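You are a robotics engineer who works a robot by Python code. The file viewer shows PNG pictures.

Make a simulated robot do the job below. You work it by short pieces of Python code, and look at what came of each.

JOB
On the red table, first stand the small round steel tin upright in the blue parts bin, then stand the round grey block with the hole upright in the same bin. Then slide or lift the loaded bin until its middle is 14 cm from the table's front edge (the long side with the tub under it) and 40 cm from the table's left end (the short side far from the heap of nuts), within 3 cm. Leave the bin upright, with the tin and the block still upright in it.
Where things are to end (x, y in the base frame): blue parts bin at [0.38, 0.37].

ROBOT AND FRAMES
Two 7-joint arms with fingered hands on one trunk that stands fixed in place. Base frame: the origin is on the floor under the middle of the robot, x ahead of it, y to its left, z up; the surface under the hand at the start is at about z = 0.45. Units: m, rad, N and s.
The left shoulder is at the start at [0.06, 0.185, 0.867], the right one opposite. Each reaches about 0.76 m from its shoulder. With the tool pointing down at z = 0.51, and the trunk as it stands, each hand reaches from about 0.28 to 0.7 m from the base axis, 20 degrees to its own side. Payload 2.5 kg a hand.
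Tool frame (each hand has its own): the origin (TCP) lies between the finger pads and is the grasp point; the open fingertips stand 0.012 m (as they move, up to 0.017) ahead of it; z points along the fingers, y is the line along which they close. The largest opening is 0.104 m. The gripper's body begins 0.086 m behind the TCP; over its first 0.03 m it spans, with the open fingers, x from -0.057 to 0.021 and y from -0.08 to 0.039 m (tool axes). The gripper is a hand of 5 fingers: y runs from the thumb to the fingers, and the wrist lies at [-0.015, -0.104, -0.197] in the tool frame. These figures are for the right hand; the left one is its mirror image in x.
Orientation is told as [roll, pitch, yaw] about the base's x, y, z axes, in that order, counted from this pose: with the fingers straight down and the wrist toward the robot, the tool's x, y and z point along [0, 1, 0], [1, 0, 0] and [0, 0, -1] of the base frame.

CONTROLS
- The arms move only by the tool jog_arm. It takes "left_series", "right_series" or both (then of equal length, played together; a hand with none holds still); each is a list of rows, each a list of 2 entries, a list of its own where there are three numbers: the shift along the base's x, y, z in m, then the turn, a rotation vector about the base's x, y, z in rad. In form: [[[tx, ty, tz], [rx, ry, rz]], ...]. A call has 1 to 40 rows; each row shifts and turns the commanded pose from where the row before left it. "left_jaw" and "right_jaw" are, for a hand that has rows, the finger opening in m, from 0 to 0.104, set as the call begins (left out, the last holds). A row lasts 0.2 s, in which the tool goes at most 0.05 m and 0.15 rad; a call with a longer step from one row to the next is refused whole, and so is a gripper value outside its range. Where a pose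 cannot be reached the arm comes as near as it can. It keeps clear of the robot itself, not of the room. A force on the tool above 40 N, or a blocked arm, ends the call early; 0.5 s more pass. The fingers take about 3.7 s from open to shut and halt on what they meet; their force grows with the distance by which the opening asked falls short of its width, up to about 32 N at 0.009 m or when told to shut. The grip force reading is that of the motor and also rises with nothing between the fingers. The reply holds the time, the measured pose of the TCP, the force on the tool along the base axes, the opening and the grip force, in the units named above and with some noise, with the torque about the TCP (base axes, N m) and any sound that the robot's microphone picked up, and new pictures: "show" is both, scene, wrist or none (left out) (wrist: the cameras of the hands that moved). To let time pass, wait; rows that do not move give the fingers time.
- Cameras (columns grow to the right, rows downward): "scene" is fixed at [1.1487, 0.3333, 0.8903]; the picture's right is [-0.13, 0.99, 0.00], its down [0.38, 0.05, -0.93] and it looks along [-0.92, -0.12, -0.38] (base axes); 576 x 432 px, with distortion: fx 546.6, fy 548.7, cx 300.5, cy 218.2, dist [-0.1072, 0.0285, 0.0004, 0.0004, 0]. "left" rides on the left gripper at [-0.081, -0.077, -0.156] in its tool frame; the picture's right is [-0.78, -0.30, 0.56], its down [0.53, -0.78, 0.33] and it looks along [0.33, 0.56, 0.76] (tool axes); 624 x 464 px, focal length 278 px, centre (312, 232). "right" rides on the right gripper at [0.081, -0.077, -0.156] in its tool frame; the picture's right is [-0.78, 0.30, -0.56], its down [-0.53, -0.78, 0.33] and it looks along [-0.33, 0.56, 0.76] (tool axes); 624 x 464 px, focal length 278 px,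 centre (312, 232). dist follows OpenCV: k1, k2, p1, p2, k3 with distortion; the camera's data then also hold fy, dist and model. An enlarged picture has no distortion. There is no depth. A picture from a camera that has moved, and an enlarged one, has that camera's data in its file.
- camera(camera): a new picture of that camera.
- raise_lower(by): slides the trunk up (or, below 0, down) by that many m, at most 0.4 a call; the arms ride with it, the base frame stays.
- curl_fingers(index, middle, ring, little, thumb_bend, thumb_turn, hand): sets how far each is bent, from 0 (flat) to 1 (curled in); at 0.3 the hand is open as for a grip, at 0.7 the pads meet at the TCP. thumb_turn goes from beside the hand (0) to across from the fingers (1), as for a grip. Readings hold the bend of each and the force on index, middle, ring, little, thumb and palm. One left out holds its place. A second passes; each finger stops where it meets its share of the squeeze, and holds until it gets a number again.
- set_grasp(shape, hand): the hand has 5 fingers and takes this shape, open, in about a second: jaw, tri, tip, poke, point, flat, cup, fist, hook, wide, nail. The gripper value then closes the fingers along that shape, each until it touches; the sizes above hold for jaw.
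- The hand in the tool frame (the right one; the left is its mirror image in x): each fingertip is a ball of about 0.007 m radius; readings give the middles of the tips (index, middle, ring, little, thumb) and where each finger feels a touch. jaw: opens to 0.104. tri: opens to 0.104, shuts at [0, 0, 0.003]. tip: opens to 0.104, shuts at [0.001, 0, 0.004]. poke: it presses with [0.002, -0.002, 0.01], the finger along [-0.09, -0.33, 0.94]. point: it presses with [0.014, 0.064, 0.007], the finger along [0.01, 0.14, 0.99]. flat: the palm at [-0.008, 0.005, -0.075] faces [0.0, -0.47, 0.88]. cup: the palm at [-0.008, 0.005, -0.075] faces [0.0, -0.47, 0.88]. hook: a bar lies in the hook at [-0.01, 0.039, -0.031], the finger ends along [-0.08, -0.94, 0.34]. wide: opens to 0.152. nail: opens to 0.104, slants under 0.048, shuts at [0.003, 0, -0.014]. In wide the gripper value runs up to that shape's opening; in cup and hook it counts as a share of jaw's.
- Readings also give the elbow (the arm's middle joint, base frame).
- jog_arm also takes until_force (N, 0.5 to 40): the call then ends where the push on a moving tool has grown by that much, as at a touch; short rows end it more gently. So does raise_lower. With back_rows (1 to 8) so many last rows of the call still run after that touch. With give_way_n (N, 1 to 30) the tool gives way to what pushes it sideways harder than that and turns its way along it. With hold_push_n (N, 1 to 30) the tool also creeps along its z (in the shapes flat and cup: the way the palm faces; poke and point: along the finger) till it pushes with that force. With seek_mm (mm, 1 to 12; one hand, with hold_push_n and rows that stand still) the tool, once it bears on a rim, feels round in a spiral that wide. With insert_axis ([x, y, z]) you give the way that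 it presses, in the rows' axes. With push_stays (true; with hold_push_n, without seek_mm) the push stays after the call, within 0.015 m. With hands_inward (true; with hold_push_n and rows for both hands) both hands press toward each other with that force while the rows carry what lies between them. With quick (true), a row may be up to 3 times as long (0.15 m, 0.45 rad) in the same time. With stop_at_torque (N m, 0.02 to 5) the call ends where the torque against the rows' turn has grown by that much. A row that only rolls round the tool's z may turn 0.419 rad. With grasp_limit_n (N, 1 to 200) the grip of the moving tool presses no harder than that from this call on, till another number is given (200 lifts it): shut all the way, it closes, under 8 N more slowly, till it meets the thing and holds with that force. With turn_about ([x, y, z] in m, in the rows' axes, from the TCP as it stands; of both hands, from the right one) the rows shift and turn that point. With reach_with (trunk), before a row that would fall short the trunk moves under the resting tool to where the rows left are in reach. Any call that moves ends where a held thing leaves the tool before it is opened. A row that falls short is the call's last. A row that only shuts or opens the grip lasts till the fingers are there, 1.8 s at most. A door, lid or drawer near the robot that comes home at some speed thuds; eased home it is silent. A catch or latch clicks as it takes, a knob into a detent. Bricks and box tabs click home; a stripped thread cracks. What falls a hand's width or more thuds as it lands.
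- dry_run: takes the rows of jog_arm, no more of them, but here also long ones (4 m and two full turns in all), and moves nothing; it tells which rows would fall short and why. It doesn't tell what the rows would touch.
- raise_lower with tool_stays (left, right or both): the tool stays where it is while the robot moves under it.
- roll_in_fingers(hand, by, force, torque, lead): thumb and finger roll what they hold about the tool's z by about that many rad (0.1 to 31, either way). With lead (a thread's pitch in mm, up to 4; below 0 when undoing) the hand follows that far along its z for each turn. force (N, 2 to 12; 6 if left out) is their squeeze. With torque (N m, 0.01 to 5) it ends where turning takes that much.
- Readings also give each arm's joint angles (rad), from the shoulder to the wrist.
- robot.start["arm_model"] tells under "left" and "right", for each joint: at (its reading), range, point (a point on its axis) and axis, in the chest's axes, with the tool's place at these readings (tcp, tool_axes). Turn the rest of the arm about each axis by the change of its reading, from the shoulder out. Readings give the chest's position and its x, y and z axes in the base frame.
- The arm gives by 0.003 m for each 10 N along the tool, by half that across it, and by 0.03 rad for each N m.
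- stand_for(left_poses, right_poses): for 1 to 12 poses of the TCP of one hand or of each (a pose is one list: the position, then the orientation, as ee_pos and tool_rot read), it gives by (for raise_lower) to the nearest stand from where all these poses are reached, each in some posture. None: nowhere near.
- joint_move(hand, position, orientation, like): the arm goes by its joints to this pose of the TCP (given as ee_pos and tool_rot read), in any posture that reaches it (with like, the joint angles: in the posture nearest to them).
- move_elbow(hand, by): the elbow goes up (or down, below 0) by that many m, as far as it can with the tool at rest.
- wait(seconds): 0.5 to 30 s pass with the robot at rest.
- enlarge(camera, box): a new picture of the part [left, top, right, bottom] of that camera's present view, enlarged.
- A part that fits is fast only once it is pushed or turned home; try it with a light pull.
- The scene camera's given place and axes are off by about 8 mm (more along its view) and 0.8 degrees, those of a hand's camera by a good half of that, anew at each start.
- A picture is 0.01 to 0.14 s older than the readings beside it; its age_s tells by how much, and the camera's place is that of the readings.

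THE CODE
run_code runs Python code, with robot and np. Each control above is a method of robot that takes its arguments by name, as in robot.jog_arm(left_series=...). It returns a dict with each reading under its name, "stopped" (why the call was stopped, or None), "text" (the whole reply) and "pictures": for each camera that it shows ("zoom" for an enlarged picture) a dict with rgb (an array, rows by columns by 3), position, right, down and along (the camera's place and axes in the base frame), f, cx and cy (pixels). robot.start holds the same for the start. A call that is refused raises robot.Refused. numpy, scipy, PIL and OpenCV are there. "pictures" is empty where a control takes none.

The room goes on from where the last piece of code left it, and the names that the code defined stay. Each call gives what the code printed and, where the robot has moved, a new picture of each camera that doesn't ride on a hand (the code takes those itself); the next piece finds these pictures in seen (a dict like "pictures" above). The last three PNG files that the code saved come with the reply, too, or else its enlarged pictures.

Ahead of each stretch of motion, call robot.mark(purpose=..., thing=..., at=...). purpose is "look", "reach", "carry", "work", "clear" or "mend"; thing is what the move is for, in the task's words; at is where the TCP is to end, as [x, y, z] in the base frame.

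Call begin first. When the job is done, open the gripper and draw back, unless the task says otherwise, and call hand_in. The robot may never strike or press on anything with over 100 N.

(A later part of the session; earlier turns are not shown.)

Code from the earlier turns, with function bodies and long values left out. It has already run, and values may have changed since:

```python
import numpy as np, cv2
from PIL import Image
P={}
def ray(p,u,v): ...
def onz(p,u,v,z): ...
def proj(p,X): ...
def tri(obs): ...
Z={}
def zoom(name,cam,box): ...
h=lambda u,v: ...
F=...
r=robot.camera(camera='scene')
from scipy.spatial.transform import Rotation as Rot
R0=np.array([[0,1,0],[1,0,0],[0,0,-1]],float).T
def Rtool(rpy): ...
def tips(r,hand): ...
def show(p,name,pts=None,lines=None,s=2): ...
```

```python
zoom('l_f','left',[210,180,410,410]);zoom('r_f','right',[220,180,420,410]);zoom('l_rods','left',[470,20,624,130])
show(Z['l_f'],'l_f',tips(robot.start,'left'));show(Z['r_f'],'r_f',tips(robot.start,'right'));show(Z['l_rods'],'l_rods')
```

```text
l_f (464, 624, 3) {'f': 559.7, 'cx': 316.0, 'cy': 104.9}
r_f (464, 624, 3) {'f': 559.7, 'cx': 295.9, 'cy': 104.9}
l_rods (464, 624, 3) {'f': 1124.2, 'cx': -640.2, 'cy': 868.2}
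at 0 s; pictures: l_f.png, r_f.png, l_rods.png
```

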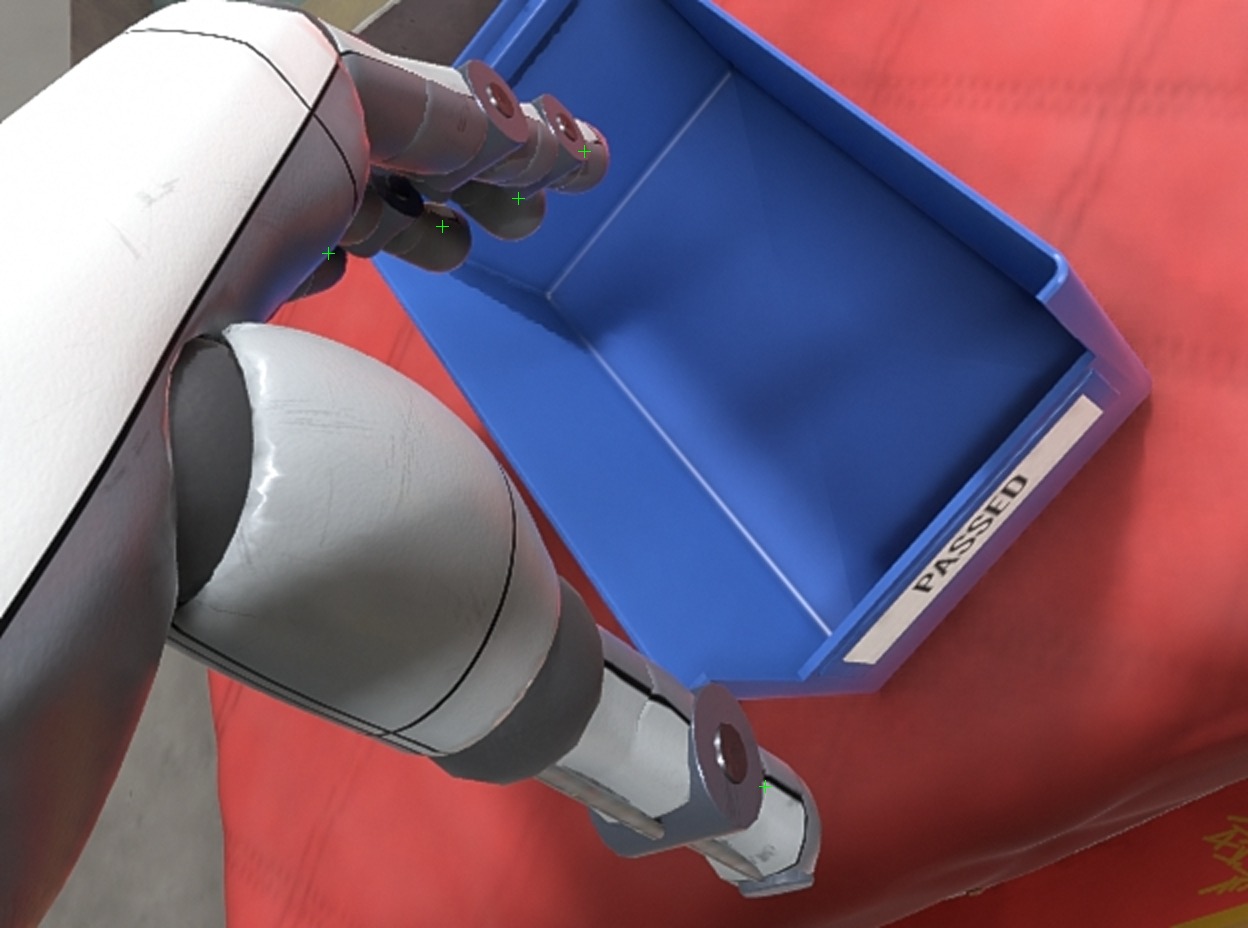

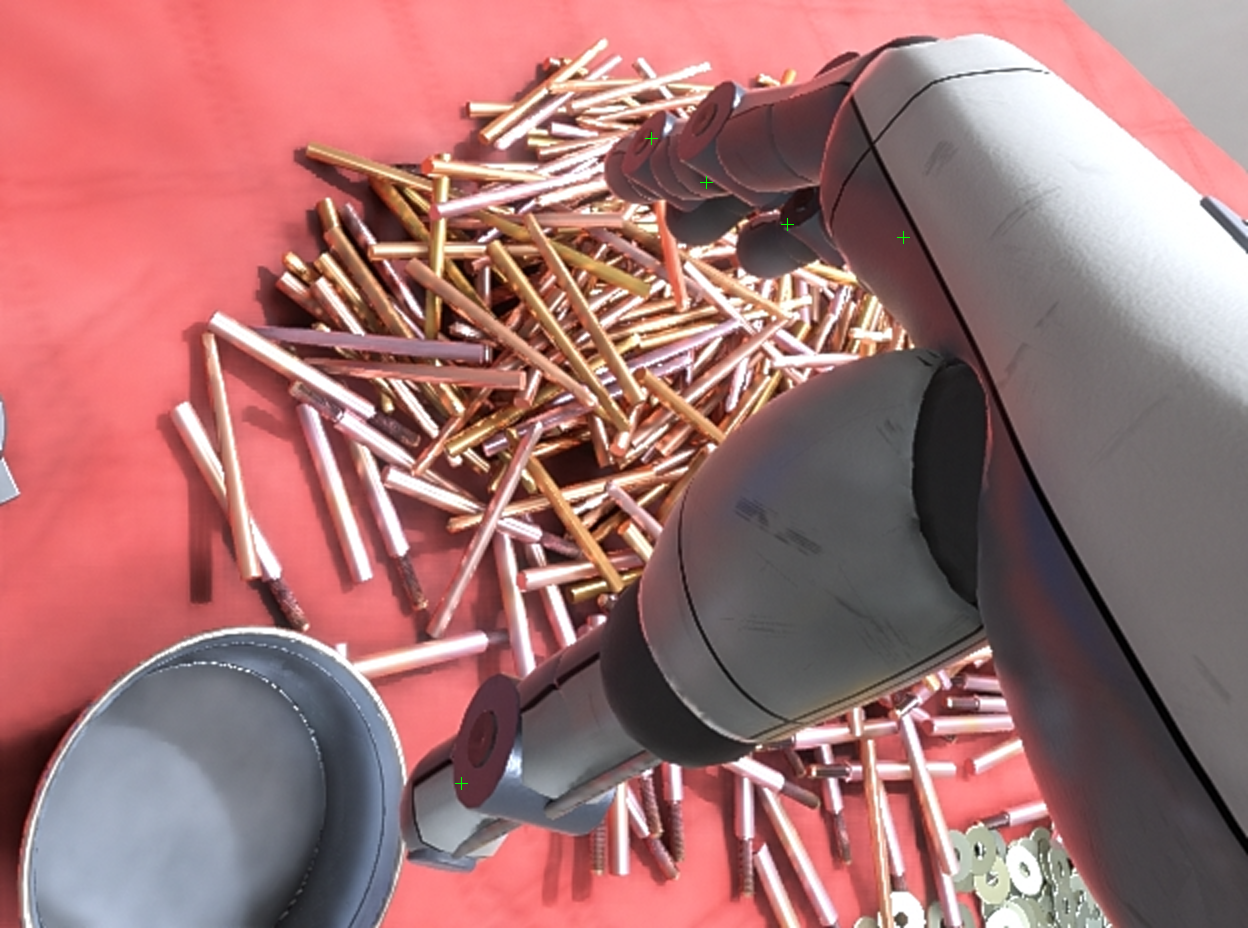

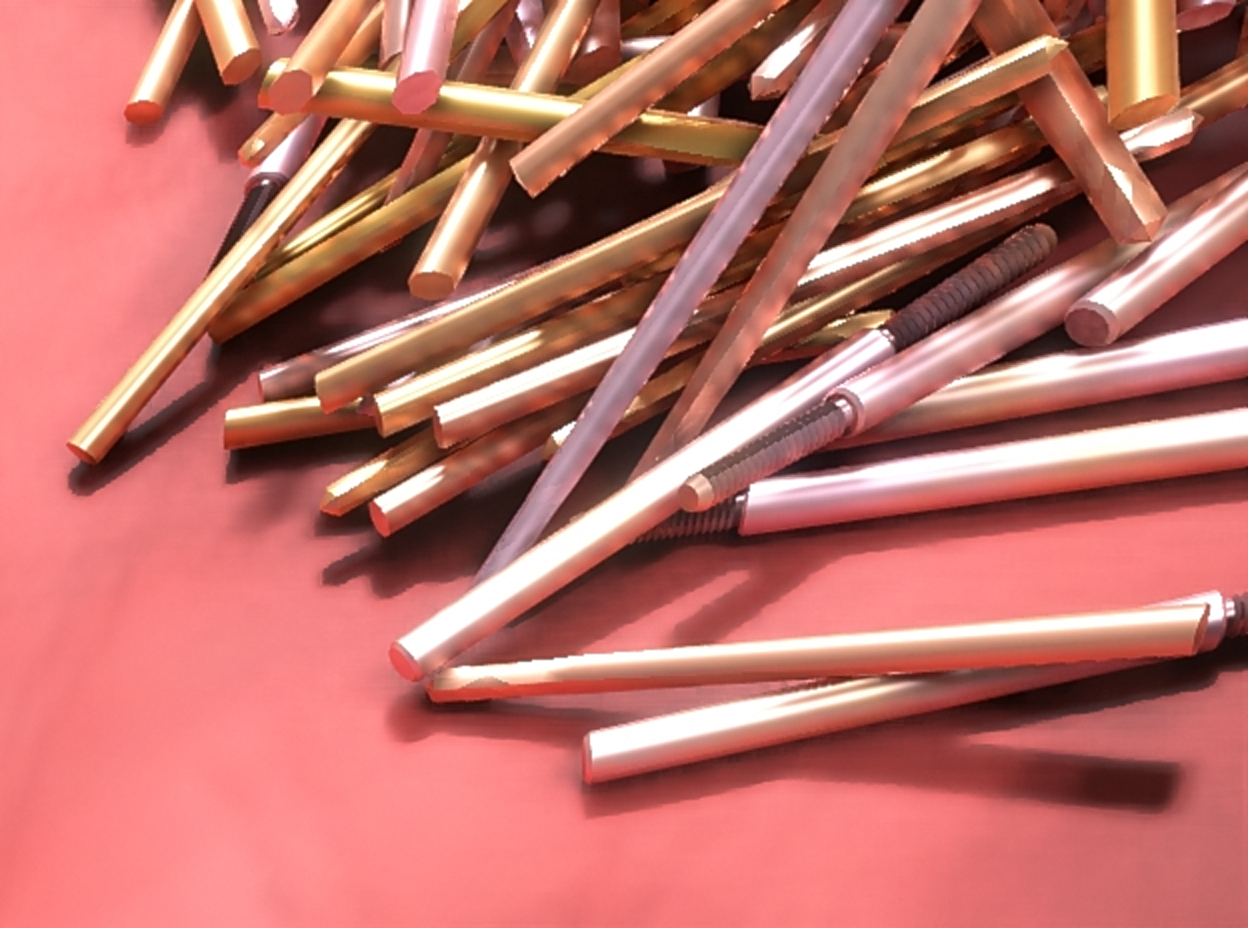

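```python
from scipy.optimize import least_squares
for c in P: P[c]['cam']=c
for n in Z: Z[n]['cam']={'s':'scene','l':'left','r':'right'}[n[0]]
CAL={c:np.zeros(6) for c in P}
def cor(p,cal=None):
    c=(cal or CAL)[p['cam']]
    A=np.c_[p['right'],p['down'],p['along']]
    q=dict(p); q['position']=np.array(p['position'])+A@c[:3]
    B=A@Rot.from_rotvec(c[3:]).as_matrix(); q['right'],q['down'],q['along']=B.T
    return q
F.update({
'pl_a':[(Z['s_tb'],351,286),(Z['r_tb'],234,126)],
'pl_b':[(Z['s_tb'],440,337),(Z['r_tb'],195,38)],
'pl_c':[(Z['s_tb'],545,285),(Z['r_tb'],77,79),(Z['l_blk'],*h(288,763))],
'pl_d':[(Z['r_tb'],120,179),(Z['l_blk'],*h(895,738))],
'rod1':[(Z['s_tb'],247,344),(Z['r_f'],*h(180,408)),(Z['l_rods'],*h(588,757))],
'rod2':[(Z['s_tb'],234,381),(Z['r_f'],*h(213,320)),(Z['l_rods'],*h(403,661))],
'rod3':[(Z['s_tb'],169,253),(Z['r_f'],*h(250,577)),(Z['l_rods'],*h(1203,628))],
'rod4':[(P['scene'],*h(337,725)),(Z['r_f'],*h(307,151)),(Z['l_rods'],*h(81,453))],
})
tl,tr=tips(robot.start,'left'),tips(robot.start,'right')
K=[(Z['s_rh'],h(618,710),tr[0]),(Z['s_rh'],h(485,722),tr[1]),(Z['s_rh'],h(356,688),tr[2]),(Z['s_rh'],h(228,520),tr[3]),(Z['s_rh'],h(876,482),tr[4]),
(Z['s_lh'],h(378,657),tl[0]),(Z['s_lh'],h(503,675),tl[1]),(Z['s_lh'],h(628,648),tl[2]),(Z['s_lh'],h(753,510),tl[3]),
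(Z['l_f'],h(575,158),tl[0]),(Z['l_f'],h(511,205),tl[1]),(Z['l_f'],h(437,238),tl[2]),(Z['l_f'],h(765,822),tl[4]),
(Z['r_f'],h(640,168),tr[0]),(Z['r_f'],h(698,211),tr[1]),(Z['r_f'],h(771,244),tr[2]),(Z['r_f'],h(456,805),tr[4])]
cams=['scene','left','right']
def BA(F,K,extra=None):
    names=list(F); X0=np.array([tri(F[k])[0] for k in names])
    def res(x,verb=False):
        cal={c:x[6*i:6*i+6] for i,c in enumerate(cams)}; X=x[18:].reshape(-1,3); R=[]
        for c in cams:
            s=1 if c=='scene' else .6
            R+=list(cal[c][:3]/(np.array([.006,.006,.009])*s))+list(cal[c][3:]/(.01*s))
        for k,Xk in zip(names,X):
            for p,u,v in F[k]:
                q=cor(p,cal); d=np.linalg.norm(Xk-q['position']); e=(proj(q,Xk)[0]-[u,v])/p['f']*d
                R+=list(e/.001)
                if verb and np.linalg.norm(e)>.002: print('  res',k,p['cam'],e)
        for p,uv,Xk in K:
            q=cor(p,cal); d=np.linalg.norm(Xk-q['position']); e=(proj(q,Xk)[0]-uv)/p['f']*d; R+=list(e/.0015)
            if verb and np.linalg.norm(e)>.002: print('  resK',p['cam'],e)
        if extra: R+=extra(dict(zip(names,X)))
        return np.array(R)
    s=least_squares(res,np.r_[np.zeros(18),X0.ravel()],loss='soft_l1',x_scale=.01); res(s.x,True)
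    for i,c in enumerate(cams): CAL[c]=s.x[6*i:6*i+6]
    return dict(zip(names,s.x[18:].reshape(-1,3)))
X=BA(F,K); print(CAL)
for k in X: print(k,X[k])
```

```text
{'scene': array([ 0.0001, -0.0033,  0.0124, -0.0122, -0.0115,  0.0035]), 'left': array([-0.0002, -0.0014,  0.0032,  0.0055,  0.004 , -0.0044]), 'right': array([ 0.001 , -0.0056, -0.006 , -0.0018,  0.001 , -0.002 ])}
hole [0.4311 0.1505 0.4907]
tray [0.6787 0.2601 0.5205]
traybot [0.6795 0.2604 0.4522]
binFRtop [0.5753 0.3712 0.5749]
binNRtop [0.3629 0.2931 0.5758]
binNRtab [0.3563 0.3016 0.575 ]
binNLtab [0.3136 0.4203 0.5754]
pl_a [0.4376 0.1096 0.4554]
pl_b [0.4722 0.156  0.4553]
pl_c [0.4254 0.1915 0.4545]
pl_d [0.3901 0.1443 0.4542]
rod1 [0.4861 0.0786 0.4545]
rod2 [0.519  0.0847 0.4588]
rod3 [0.4419 0.0311 0.4683]
rod4 [0.6046 0.0849 0.4536]
at 0 s; pictures: none, as the robot has not moved
```

```python
def fitcirc(obs,x0,zfix=None):
    def res(x):
        z=x[2] if zfix is None else zfix; R=[]
        for p,pts in obs:
            q=cor(p); t=np.linspace(0,2*np.pi,1440); C=np.c_[x[0]+x[3]*np.cos(t),x[1]+x[3]*np.sin(t),t*0+z]; U=proj(q,C); d=np.linalg.norm(C.mean(0)-q['position'])
            for uv in pts:
                i=np.argmin(np.linalg.norm(U-uv,axis=1)); T=U[(i+1)%1439]-U[i-1 if i else 1438]; n=np.array([-T[1],T[0]])/np.linalg.norm(T); R.append((U[i]-uv)@n/p['f']*d*1000)
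        return R
    s=least_squares(res,x0,diff_step=1e-4); return s.x,np.round(s.fun,1)
rim_r=[h(*q) for q in [(680,73),(270,520),(545,856),(951,345),(800,752),(400,205),(345,765),(880,160),(905,605),(520,115)]]
rim_s=[(52,127),(301,100),(200,62),(140,171),(250,153),(100,80),(270,71),(75,156)]
print('rim',*fitcirc([(Z['r_tin'],rim_r),(Z['s_tb'],rim_s)],[.37,.02,.5,.05]))
bot_r=[h(*q) for q in [(610,138),(500,158),(720,178),(800,300),(795,470),(720,605),(610,690),(495,717),(370,678),(310,603)]]
print('inner bottom',*fitcirc([(Z['r_tin'],bot_r)],[.37,.02,.453,.05],.453))
print('outer bottom',*fitcirc([(Z['s_tb'],[(120,252),(150,256),(200,253),(240,243),(270,229),(288,212)])],[.37,.02,.451,.05],.451))
print('blk',*fitcirc([(Z['l_blk'],[h(*q) for q in [(660,156),(280,420),(550,617),(929,335),(800,545),(400,228)]]),(Z['s_tb'],[(374,218),(515,212),(445,181),(440,251)])],[.43,.15,.49,.03]))
sb=cor(Z['s_bin']); lb=cor(Z['l_bin'])
for nm,q in [('FR',(192,219)),('FL',(462,187)),('NL',(267,29)),('NR',(62,48))]: print('top',nm,onz(sb,*q,.5753))
for nm,q in [('FR',(185,417)),('FL',(424,383)),('NR',(64,222))]: print('bot',nm,onz(sb,*q,.451))
for nm,q in [('inFR',(568,222)),('inFL',(377,458)),('inL',(672,810)),('outNR',(1006,555)),('outNL',(720,871))]: print('bot',nm,onz(lb,*h(*q),.453))
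print('lipL',tri([(sb,248,107),(lb,*h(640,853))]))
print('inNL',onz(sb,249,189,.454))
l0=cor(P['left'])
for q in [(440,922),(420,750),(620,868),(800,800),(1020,705),(1240,608)]: print('edge',onz(l0,*h(*q),.445))
```

```text
rim [0.3719 0.0122 0.501  0.0558] [ 0.2  0.6  0.3  1.  -0.4 -0.1  0.1 -0.3  0.3  0.4 -0.1 -0.4 -0.4 -0.8
 -1.  -1.1 -0.8 -0.1]
inner bottom [0.3718 0.0118 0.4525 0.0463] [-0.   0.1  0.1 -0.  -0.2 -0.1  0.2  0.3 -0.2 -0. ]
outer bottom [0.3661 0.0094 0.4784 0.0505] [-0.1  0.1  0.2  0.  -0.3  0.1]
blk [0.4312 0.1507 0.4897 0.03  ] [ 0.2  0.4  0.   0.1 -0.2 -0.6  0.2  0.1 -0.3 -0.3]
top FR [0.5777 0.3701 0.5753]
top FL [0.5269 0.509  0.5753]
top NL [0.309  0.4291 0.5753]
top NR [0.3601 0.2928 0.5753]
bot FR [0.5719 0.3746 0.451 ]
bot FL [0.5251 0.5069 0.451 ]
bot NR [0.3713 0.298  0.451 ]
bot inFR [0.5701 0.3758 0.453 ]
bot inFL [0.5234 0.5012 0.453 ]
bot inL [0.3357 0.433  0.453 ]
bot outNR [0.3595 0.2978 0.453 ]
bot outNL [0.3125 0.4254 0.453 ]
lipL (array([0.3148, 0.4206, 0.5191]), [0.0, 0.0])
inNL [0.313  0.4266 0.454 ]
edge [0.2607 0.7549 0.445 ]
edge [0.3983 0.7613 0.445 ]
edge [0.251  0.5649 0.445 ]
edge [0.2504 0.4196 0.445 ]
edge [0.255 0.28  0.445]
edge [0.2593 0.1706 0.445 ]
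at 0 s; pictures: none, as the robot has not moved
```

```python
def T(*o): return tri([(cor(p),u,v) for p,(u,v) in o])
pr=np.array(robot.start['right_ee_pos']);Rr=Rtool(robot.start['right_tool_rot'])
for nm,a,b in [('iPIP',(706,380),(706,118)),('iDIP',(684,580),(645,143)),('tIP',(921,352),(481,738)),('tMCP',(828,140),(690,680)),('iMCP',(668,5),(880,150))]:
    Xw,e=T((Z['s_rh'],h(*a)),(Z['r_f'],h(*b))); print(nm,Rr.T@(Xw-pr),e)
print('rodA end',T((Z['s_tb'],(103,237)),(Z['r_tin'],h(862,150))))
print('rodB end',T((Z['s_tb'],(84,268)),(Z['r_tin'],h(830,106))))
print('rod1 thread',T((Z['s_tb'],(113,271)),(Z['r_tin'],h(768,74))))
BC=np.array([0.4434,0.4003]); BY=np.radians(19.9)
for nm,pos in [('tin',[.372,.012,.485]),('blk',[.431,.151,.48]),('binnear',[.38,.378,.48]),('binfar',[.50,.42,.48]),('binnear_up',[.38,.378,.63]),('binfar_up',[.50,.42,.63])]:
    out=[]
    for yaw in range(-90,121,15):
        r=robot.stand_for(left_poses=[pos+[0,0,np.radians(yaw)]]); out.append((yaw,r.get('by')))
    print(nm,out)
print(r['text'])
```

```text
iPIP [ 0.0162  0.0428 -0.0355] [0.0, 0.0]
iDIP [ 0.0139  0.051  -0.0117] [0.0, 0.0]
tIP [ 0.01   -0.0533 -0.0185] [0.0001, 0.0001]
tMCP [ 0.003  -0.0434 -0.0502] [0.0002, 0.0002]
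iMCP [ 0.0096  0.0206 -0.0763] [0.0032, 0.0032]
rodA end (array([ 0.4287, -0.0106,  0.4679]), [0.0056, 0.0056])
rodB end (array([ 0.4373, -0.0115,  0.4552]), [0.0001, 0.0001])
rod1 thread (array([0.4379, 0.0027, 0.455 ]), [0.0007, 0.0007])
tin [(-90, 0.0), (-75, 0.0), (-60, 0.0), (-45, 0.0), (-30, 0.0), (-15, 0.0), (0, 0.0), (15, 0.0), (30, 0.0), (45, 0.0), (60, 0.0), (75, 0.0), (90, 0.0), (105, None), (120, None)]
blk [(-90, -0.1), (-75, 0.0), (-60, 0.0), (-45, 0.0), (-30, 0.0), (-15, 0.0), (0, 0.0), (15, 0.0), (30, 0.0), (45, 0.0), (60, 0.1), (75, 0.1), (90, 0.1), (105, 0.0), (120, -0.2)]
binnear [(-90, -0.2), (-75, -0.2), (-60, -0.1), (-45, 0.0), (-30, 0.0), (-15, 0.0), (0, 0.0), (15, 0.0), (30, 0.0), (45, 0.0), (60, 0.0), (75, 0.0), (90, 0.0), (105, 0.0), (120, 0.0)]
binfar [(-90, None), (-75, None), (-60, None), (-45, -0.2), (-30, -0.2), (-15, -0.2), (0, -0.1), (15, -0.1), (30, -0.1), (45, -0.1), (60, -0.1), (75, -0.2), (90, -0.2), (105, -0.2), (120, -0.2)]
binnear_up [(-90, 0.0), (-75, 0.0), (-60, 0.0), (-45, 0.0), (-30, 0.0), (-15, 0.0), (0, 0.0), (15, 0.0), (30, 0.0), (45, 0.0), (60, 0.0), (75, 0.0), (90, 0.0), (105, 0.0), (120, 0.0)]
binfar_up [(-90, None), (-75, None), (-60, None), (-45, 0.0), (-30, 0.0), (-15, 0.0), (0, 0.0), (15, 0.0), (30, 0.0), (45, 0.0), (60, 0.0), (75, 0.0), (90, 0.0), (105, 0.0), (120, 0.0)]
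by: 0.0
at 0 s; pictures: scene
```

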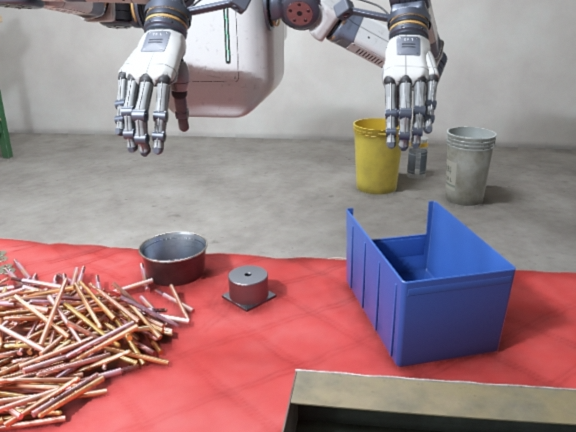

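```python
pl=np.array(robot.start['left_ee_pos']);Rl=Rtool(robot.start['left_tool_rot']);Mx=np.array([-1,1,1])
def mtri(a,b):
    o1,d1=ray(cor(Z['s_rh']),*h(*a));o1=Rr.T@(o1-pr);d1=Rr.T@d1
    o2,d2=ray(cor(Z['s_lh']),*h(*b));o2=Rl.T@(o2-pl)*Mx;d2=Rl.T@d2*Mx
    A=0;bb=0
    for o,d in((o1,d1),(o2,d2)): M=np.eye(3)-np.outer(d,d);A=A+M;bb=bb+M@o
    return np.linalg.solve(A,bb)
for nm,a,b in [('iPIP',(640,375),(378,350)),('mPIP',(430,365),(524,350)),('rPIP',(312,325),(665,320)),('lPIP',(238,247),(786,252)),('iDIP',(626,580),(378,535)),('mDIP',(450,602),(513,565)),('rDIP',(325,553),(643,527)),('lDIP',(230,408),(768,400))]: print(nm,mtri(a,b))
```

```text
iPIP [ 0.0081  0.044  -0.0368]
mPIP [-0.0109  0.0633 -0.0415]
rPIP [-0.0299  0.0546 -0.0442]
lPIP [-0.0467  0.0375 -0.0503]
iDIP [ 0.0069  0.0526 -0.0126]
mDIP [-0.0112  0.0652 -0.0123]
rDIP [-0.0285  0.062  -0.0172]
lDIP [-0.0449  0.0493 -0.0323]
at 0 s; pictures: none, as the robot has not moved
```

```python
def handpts(w):
    d=(w-.104)/2; dz=.0058*(1-((w-.052)/.052)**2); S=[]
    def cap(a,b,r1,r2=None,n=5):
        r2=r2 or r1
        for t in np.linspace(0,1,n): S.append(np.r_[np.array(a)*(1-t)+np.array(b)*t,r1*(1-t)+r2*t])
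    for M,Pp,D,Tt in [((.009,.021,-.076),(.008,.044,-.037),(.007,.0526,-.0126),(.006,.059,.003)),((-.011,.026,-.078),(-.011,.063,-.0415),(-.011,.065,-.012),(-.011,.059,.004)),((-.031,.022,-.077),(-.03,.0546,-.044),(-.0285,.062,-.017),(-.028,.06,0)),((-.049,.012,-.077),(-.047,.0375,-.05),(-.045,.049,-.032),(-.043,.057,-.019))]:
        Pp=np.add(Pp,[0,.42*d,-.3*d]);D=np.add(D,[0,.8*d,dz]);Tt=np.add(Tt,[0,d,dz])
        cap(M,Pp,.011,.0105);cap(Pp,D,.0105,.009);cap(D,Tt,.009,.0078)
        cap(M,(-.015+.45*(M[0]+.02),-.05,-.125),.0125,.024,8)
    a=(0,-.03,-.098);b=(.003,-.0434-.45*d,-.05);c=(.001,-.0533-.8*d,-.0185+dz);e=(0,-.06-d,.002+dz)
    cap(a,b,.022,.013);cap(b,c,.011,.01);cap(c,e,.01,.0085)
    cap((-.015,-.058,-.135),(-.015,-.104,-.197),.033,.04); S.append([.081,-.077,-.156,.025])
    S=np.array(S);S[:,0]*=-1;return S   # left hand
def sdbox(Pn,lo,hi):
    q=np.maximum(np.array(lo)-Pn,Pn-np.array(hi)); return np.linalg.norm(np.maximum(q,0),axis=1)+np.minimum(q.max(1),0)
LU,LV=.110,.068
def sdbin(Pn):
    B=[([LU,-.075,.45],[.116,.075,.576]),([LU-.004,-.075,.55],[.116,.075,.57]),([-.116,LV,.45],[.116,.075,.576]),([-.116,-.075,.45],[.116,-LV,.576]),([-.116,-.075,.45],[-LU+.002,.075,.52]),([-.116,.06,.45],[-LU,.075,.576]),([-.116,-.075,.45],[-LU,-.06,.576])]
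    return np.min([sdbox(Pn,*b) for b in B],0)
def sdtin(Pn,c):
    r=np.linalg.norm(Pn[:,:2]-c,axis=1); z=Pn[:,2]; zc=np.clip(z,.455,.505); rr=.048+(zc-.455)/.05*.006
    return np.hypot(r-rr,z-zc)-.002
def place(S,pos,phi,pitch=0,roll=0): return np.array(pos)+S[:,:3]@Rtool([roll,pitch,phi]).T
Ht=handpts(.117);Hb=handpts(.068)
def clear(x,verb=False):
    tu,tv,tp,bu,bv,bp,pa=x
    c1=(sdbin(place(Ht,[tu,tv,.487],tp))-Ht[:,3]).min()
    c2=min(LU-.004-tu,tu+LU-.002,LV-abs(tv))-.0555
    Q=place(Hb,[bu,bv,.485],bp); c3=(sdbin(Q)-Hb[:,3]).min(); c4=min((sdtin(Q+[0,0,dz],[tu,tv])-Hb[:,3]).min() for dz in(0,.012,.025))
    a=pa+np.pi/4+np.arange(4)*np.pi/2; C=np.c_[bu+.0415*np.cos(a),bv+.0415*np.sin(a)]
    c5=min(LU-.004-C[:,0].max(),C[:,0].min()+LU-.002,LV-abs(C[:,1]).max())
    E=np.vstack([C*(1-t)+np.roll(C,1,0)*t for t in np.linspace(0,1,7)]); c6=np.linalg.norm(E-[tu,tv],axis=1).min()-.0555
    c=np.array([c1,c2,c3,c4,c5,c6])
    return c if verb else c.min()
from scipy.optimize import differential_evolution
for nm,tb,bb in [('tin far',(0,.06),(-.09,-.03)),('tin near',(-.06,0),(.03,.09))]:
    for rng in [(-65,0),(0,55),(55,100)]:
        s=differential_evolution(lambda x:-clear(x),[tb,(-.015,.015),(-1,1),bb,(-.04,.04),tuple(np.radians(rng)),(-.8,.8)],seed=0,maxiter=60,popsize=10,tol=1e-3,polish=False)
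        x=s.x.copy(); x[[2,5,6]]=np.degrees(x[[2,5,6]]); print(nm,rng,x,clear(s.x,True)*1000)
```

```text
tin far (-65, 0) [  0.0201   0.0091 -35.9726  -0.0664  -0.0084 -64.4511   9.9267] [ 2.488   3.4262  3.8133 -2.8144  7.6062  3.4515]
tin far (0, 55) [ 0.028  -0.0051 13.679  -0.068  -0.0057 54.9815  2.1177] [ 7.3739  7.3774  7.4434  7.38    9.6355 11.1507]
tin far (55, 100) [ 0.027  -0.0048 12.5808 -0.0684 -0.0063 57.5421  3.0631] [ 7.6926  7.6731  7.7213  8.0876  8.7625 10.6095]
tin near (-65, 0) [ -0.0484  -0.0036 -47.0718   0.0401   0.006  -46.646    2.9997] [ 4.6028  4.145   4.1066  5.0164 31.1851  4.1412]
tin near (0, 55) [ -0.0359  -0.0014 -38.8727   0.0596  -0.0111  54.7865  -5.9538] [11.0727 11.0717 11.1517 19.0835 14.1526 11.1855]
tin near (55, 100) [ -0.0364  -0.0014 -38.8855   0.0608  -0.0096  57.1191  -6.514 ] [11.0729 11.0721 11.2665 21.374  12.7374 12.6916]
at 0 s; pictures: none, as the robot has not moved
```

```python
from scipy.optimize import minimize
from scipy.interpolate import PchipInterpolator
for phi in range(10,71,10):
    f=lambda y:-clear([-.045,0,0,y[0],y[1],np.radians(phi),0],True)[2:].min()
    s=minimize(f,[.055,-.01],method='Nelder-Mead'); print(phi,s.x,clear([-.045,0,0,*s.x,np.radians(phi),0],True)[2:]*1000)
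Hp=handpts(.03)
for phi in range(-40,21,10):
    a=np.radians(phi); print('tin phi',phi,(sdbin(place(Hp,[-.045+.053*np.cos(a),.053*np.sin(a),.488],a,pitch=.15))-Hp[:,3]).min())
U=np.array([np.cos(BY),np.sin(BY)]);V=np.array([-U[1],U[0]])
def bw(u,v,z): return np.r_[BC+u*U+v*V,z]
def mkrows(W,n=None,vmax=.04,wmax=.12):
    """W: waypoints [x,y,z,roll,pitch,yaw]; smooth path with eased speed"""
    W=np.array(W,float); d=np.maximum(np.linalg.norm(np.diff(W[:,:3],axis=0),axis=1)/vmax,np.linalg.norm(np.diff(W[:,3:],axis=0),axis=1)/wmax)
    s=np.r_[0,np.cumsum(np.maximum(d,1e-6))]; f=PchipInterpolator(s,W); Q=f(np.linspace(0,s[-1],600))
    e=np.r_[0,np.cumsum(np.maximum(np.linalg.norm(np.diff(Q[:,:3],axis=0),axis=1)/vmax,np.linalg.norm(np.diff(Q[:,3:],axis=0),axis=1)/wmax)+1e-12)]
    n=n or int(np.ceil(e[-1]))+2
    i=np.arange(n); v=np.minimum(1,np.minimum(i+1,n-i)/3); t=np.r_[0,np.cumsum(v)]/v.sum()*e[-1]
    G=np.c_[[np.interp(t,e,Q[:,k]) for k in range(6)]].T; Rs=Rot.from_euler('xyz',G[:,3:])
    return [[(G[k+1,:3]-G[k,:3]).tolist(),(Rs[k+1]*Rs[k].inv()).as_rotvec().tolist()] for k in range(n)]
def pose(r,hand='left'): return np.r_[r[hand+'_ee_pos'],r[hand+'_tool_rot']]
def longrows(W):
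    W=np.array(W,float);Rs=Rot.from_euler('xyz',W[:,3:]); return [[(W[k+1,:3]-W[k,:3]).tolist(),(Rs[k+1]*Rs[k].inv()).as_rotvec().tolist()] for k in range(len(W)-1)]
rad=np.radians
for dz in (.08,.12,.15):
    W=[[.415,.042,.54,0,.15,rad(35)],[.415,.042,.485,0,.15,rad(35)],[.41,.08,.63,0,.15,rad(30)],[*bw(.005,-.018,.63),0,.15,0],[*bw(.005,-.018,.488),0,.15,0],[*bw(.005,-.018,.61),0,.15,0],[.431,.151,.6,0,0,rad(10)],[.431,.151,.48,0,0,rad(10)],[.431,.16,.63,0,0,rad(10)],[*bw(.055,-.01,.63),0,0,rad(65)],[*bw(.055,-.01,.48),0,0,rad(65)],[*bw(.055,-.01,.61),0,0,rad(65)],[*bw(.114,0,.61),0,0,rad(20)],[*bw(.114,0,.56),0,0,rad(20)],[*bw(.045,0,.56),0,0,rad(20)]]
    W=np.array(W);W[:,2]+=dz
    r=robot.dry_run(left_series=longrows(np.vstack([pose(robot.start),W]))); print(dz,r['text'])
r=robot.dry_run(right_series=longrows([pose(robot.start,'right'),[.40,-.26,.80,0,0,0]])); print(r['text'],r.keys())
```

```text
10 [ 0.0451 -0.037 ] [1.6892 1.642  1.66   5.7578]
20 [ 0.0462 -0.0317] [4.9827 5.009  6.982  6.3819]
30 [ 0.0486 -0.0235] [ 8.3482  8.2667 15.1991  8.9122]
40 [ 0.0519 -0.0147] [12.2164 12.7289 23.9969 12.2157]
50 [ 0.0541 -0.0108] [12.9542 19.4743 22.5156 14.3015]
60 [ 0.0566 -0.0095] [11.2545 25.8591 20.0421 16.7686]
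70 [ 0.0627 -0.0085] [10.0994 22.0834 13.9776 22.8437]
tin phi -40 -0.006109439531068021
tin phi -30 0.005145026013614846
tin phi -20 0.01792950196202772
tin phi -10 0.020467992802803363
tin phi 0 0.006499999999999988
tin phi 10 -0.00601743663581104
tin phi 20 -0.015334302911232087
0.08 left hand would fall short: row 1, 2, 3, 4 (row 1: joint 1, 2 at its end (1 is at the shoulder); short by 0.068 m and 0.122 rad; another posture of the arm reaches the last pose; with reach_with the robot looks for a place from which the rows are in reach)
left fingertips at the last pose, as now bent (base frame): [[0.542, 0.43, 0.637], [0.537, 0.446, 0.636], [0.532, 0.462, 0.64], [0.524, 0.475, 0.659], [0.43, 0.395, 0.638]]
0.12 left hand would fall short: row 1, 2, 3, 4 (row 1: the arm would meet the other arm; short by 0.076 m and 0.14 rad; another posture of the arm reaches the last pose; with reach_with the robot looks for a place from which the rows are in reach)
left fingertips at the last pose, as now bent (base frame): [[0.542, 0.43, 0.677], [0.537, 0.446, 0.676], [0.532, 0.462, 0.68], [0.524, 0.475, 0.699], [0.43, 0.395, 0.678]]
0.15 left hand would fall short: row 1, 2, 3 (row 1: the arm would meet the other arm; short by 0.08 m and 0.157 rad; another posture of the arm reaches the last pose; with reach_with the robot looks for a place from which the rows are in reach)
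left fingertips at the last pose, as now bent (base frame): [[0.542, 0.43, 0.707], [0.537, 0.446, 0.706], [0.532, 0.462, 0.71], [0.524, 0.475, 0.729], [0.43, 0.395, 0.708]]
every row is in reach
right fingertips at the last pose, as now bent (base frame): [[0.458, -0.255, 0.795], [0.459, -0.272, 0.794], [0.459, -0.289, 0.798], [0.457, -0.304, 0.817], [0.341, -0.261, 0.796]] dict_keys(['stopped', 'text', 'every row is in reach', 'right fingertips at the last pose, as now bent (base frame)', 'pictures'])
at 0 s; pictures: scene
```

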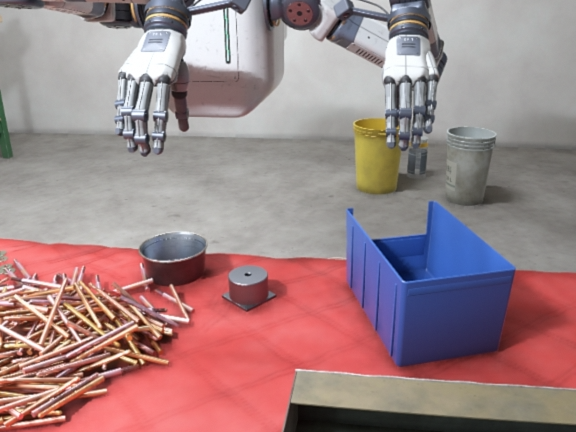

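```python
def dry(WL,WR):
    a=longrows(WL);b=longrows(WR);b+=[[[0,0,0],[0,0,0]]]*(len(a)-len(b))
    return [l for l in robot.dry_run(left_series=a,right_series=b)['text'].split('\n') if 'fingertips' not in l]
for dz in (0,.08,.12):
  for yaw in (0,15,25,35):
    a=rad(yaw);x,y=.372+.053*np.cos(a),.012+.053*np.sin(a)
    W=np.array([[x,y,.56,0,.15,a],[x,y,.485,0,.15,a],[x,y+.03,.6,0,.15,a],[.42,.2,.63,0,.15,a/2],[*bw(.005,-.018,.63),0,.15,rad(5)],[*bw(.005,-.018,.488),0,.15,rad(5)]]);W[:,2]+=dz
    print(dz,yaw,dry(np.vstack([pose(robot.start),pose(robot.start),W]),[pose(robot.start,'right'),[.40,-.26,.76,0,0,0]]))
```

```text
0 0 ['every row is in reach']
0 15 ['every row is in reach']
0 25 ['every row is in reach']
0 35 ['every row is in reach']
0.08 0 ['every row is in reach']
0.08 15 ['every row is in reach']
0.08 25 ['every row is in reach']
0.08 35 ['every row is in reach']
0.12 0 ['every row is in reach']
0.12 15 ['every row is in reach']
0.12 25 ['every row is in reach']
0.12 35 ['every row is in reach']
at 0 s; pictures: scene
```

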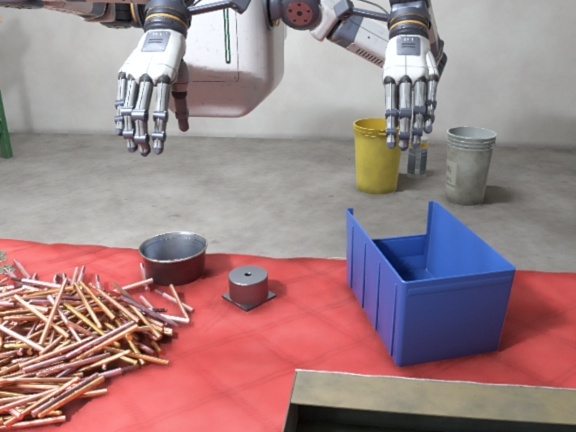

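```python
TIN=np.array([.3718,.012]); A=rad(30); PT=.14
G=np.r_[TIN+.0517*np.array([np.cos(A),np.sin(A)]),.4875]; zt=Rtool([0,PT,A])[:,2]
pre=G-.05*zt
L=mkrows([pose(robot.start),[*(pre+[0,0,.10]),0,PT,A]],n=12)
Rr_=mkrows([pose(robot.start,'right'),[.40,-.26,.78,0,0,0]],n=10)+[[[0,0,0],[0,0,0]]]*2
d=robot.dry_run(left_series=L,right_series=Rr_); print(d['text'])
def brief(r):
    print('stopped',r['stopped'],'t',r['time_s'])
    for k in ['left_ee_pos','left_tool_rot','left_wrist_force','left_moment','left_grip_width','left_gripper_force','left_finger forces','left_elbow','left_joint angles','chest position']: print(' ',k,r.get(k))
    for k in r:
        if 'sound' in k or 'touch' in k or 'mean' in k or 'heard' in k: print(' ',k,r[k])
def snap(cam,name,s=2,**kw):
    p=robot.camera(camera=cam)['pictures'][cam]; p['cam']=cam; Z[name]=p; show(cor(p),name,s=s,**kw); return p
def circ(c,r,z): t=np.linspace(0,2*np.pi,60); return np.c_[c[0]+r*np.cos(t),c[1]+r*np.sin(t),t*0+z]
if 'every row is in reach' in d['text']:
    robot.mark(purpose='reach',thing='small round steel tin',at=G.tolist())
    r=robot.jog_arm(left_series=L,right_series=Rr_,left_jaw=.032); brief(r)
    snap('left','l1',lines=[circ(TIN,.0555,.501)]); snap('right','r1',s=1)
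```

```text
every row is in reach
left fingertips at the last pose, as now bent (base frame): [[0.475, 0.064, 0.626], [0.467, 0.079, 0.625], [0.46, 0.095, 0.629], [0.452, 0.108, 0.648], [0.372, 0.012, 0.643]]
right fingertips at the last pose, as now bent (base frame): [[0.458, -0.254, 0.775], [0.459, -0.271, 0.774], [0.459, -0.288, 0.778], [0.457, -0.304, 0.797], [0.341, -0.26, 0.776]]
stopped None t 3.6
  left_ee_pos [0.4225, 0.0409, 0.6382]
  left_tool_rot [-0.003, 0.139, 0.525]
  left_wrist_force [0.2, -0.2, -0.8]
  left_moment [-0.02, 0.02, 0.02]
  left_grip_width 0.0315
  left_gripper_force 0.1
  left_finger forces [0.0, 0.0, 0.0, 0.0, 0.0, 0.0]
  left_elbow [0.3064, 0.2666, 0.7949]
  left_joint angles [1.264, 0.384, -1.319, 1.929, 0.845, -1.969, 1.854]
  chest position [0.0004, 0.0001, 0.8678]
at 4 s; pictures: scene, l1.png, r1.png
```

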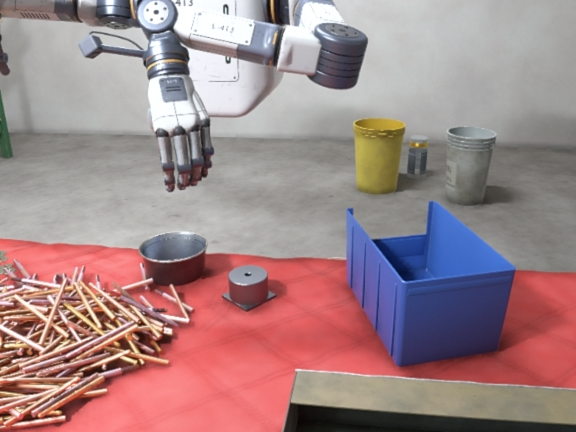

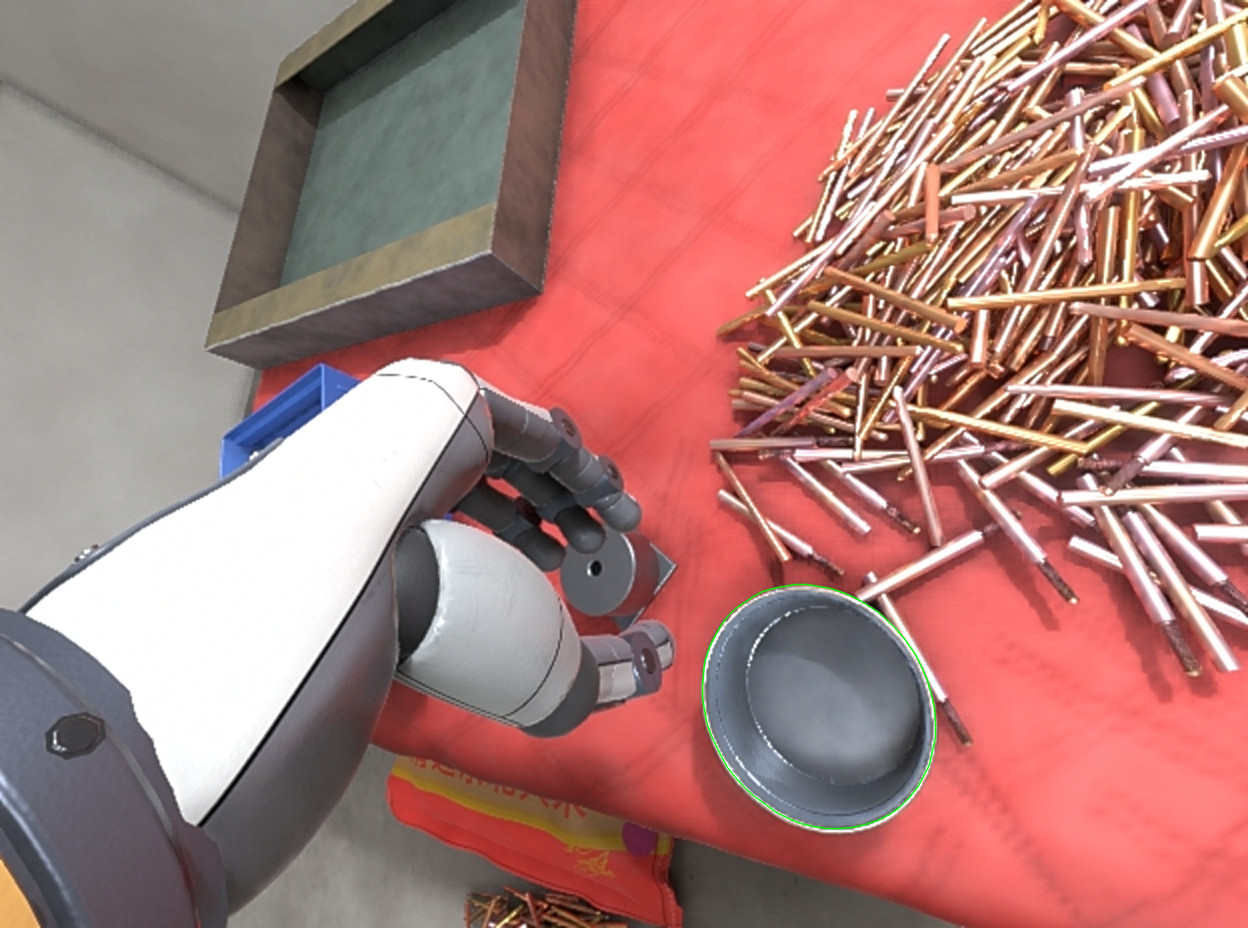

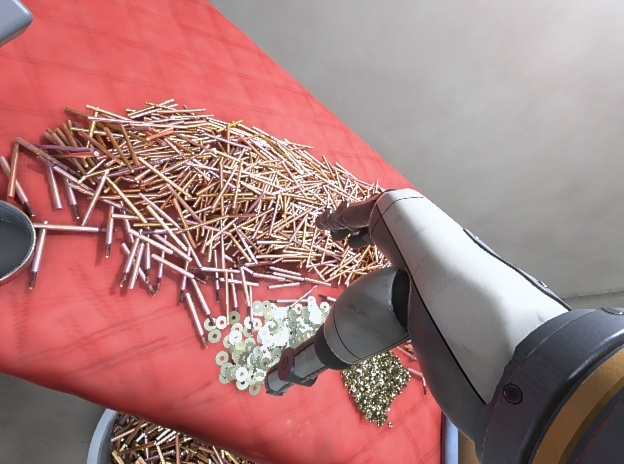

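```python
r=robot.raise_lower(by=-.10); brief(r)
p0=pose(r)
if r['stopped'] is None and np.linalg.norm(p0[:3]-pre)<.006:
    r=robot.jog_arm(left_series=mkrows([p0,[*G,0,PT,A]],n=6),until_force=6); brief(r); print(tips(r,'left'))
snap('left','l2',lines=[circ(TIN,.0555,.501)])
def zm(name,cam,box,s=2,**kw):
    p=robot.enlarge(camera=cam,box=box)['pictures']['zoom']; p['cam']=cam; Z[name]=p; show(cor(p),name,s=s,**kw); return p
zm('s2','scene',[110,180,270,300],pts=tips(r,'left'));
```

```text
stopped None t 5.4
  left_ee_pos [0.4213, 0.0404, 0.5375]
  left_tool_rot [-0.005, 0.138, 0.522]
  left_wrist_force [0.0, 0.0, -0.6]
  left_moment [-0.02, -0.02, 0.01]
  left_grip_width 0.0315
  left_gripper_force 0.1
  left_finger forces [0.0, 0.0, 0.0, 0.1, 0.1, 0.0]
  left_elbow [0.3091, 0.2679, 0.6957]
  left_joint angles [1.264, 0.387, -1.318, 1.932, 0.846, -1.969, 1.852]
  chest position [0.0008, -0.0006, 0.7673]
stopped None t 7.8
  left_ee_pos [0.4164, 0.0396, 0.4875]
  left_tool_rot [-0.001, 0.147, 0.523]
  left_wrist_force [-0.8, -0.3, 0.0]
  left_moment [-0.01, 0.02, 0.01]
  left_grip_width 0.0315
  left_gripper_force 0.0
  left_finger forces [0.1, 0.0, 0.0, 0.1, 0.0, 0.0]
  left_elbow [0.3077, 0.2737, 0.7059]
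  left_joint angles [1.328, 0.403, -1.566, 1.909, 0.876, -1.777, 1.986]
  chest position [-0.0, -0.0004, 0.7663]
[[0.4382 0.0458 0.4793]
 [0.4297 0.0601 0.48  ]
 [0.4221 0.0739 0.483 ]
 [0.4187 0.0895 0.4958]
 [0.3957 0.028  0.4881]]
at 8 s; pictures: scene, l2.png, s2.png
```

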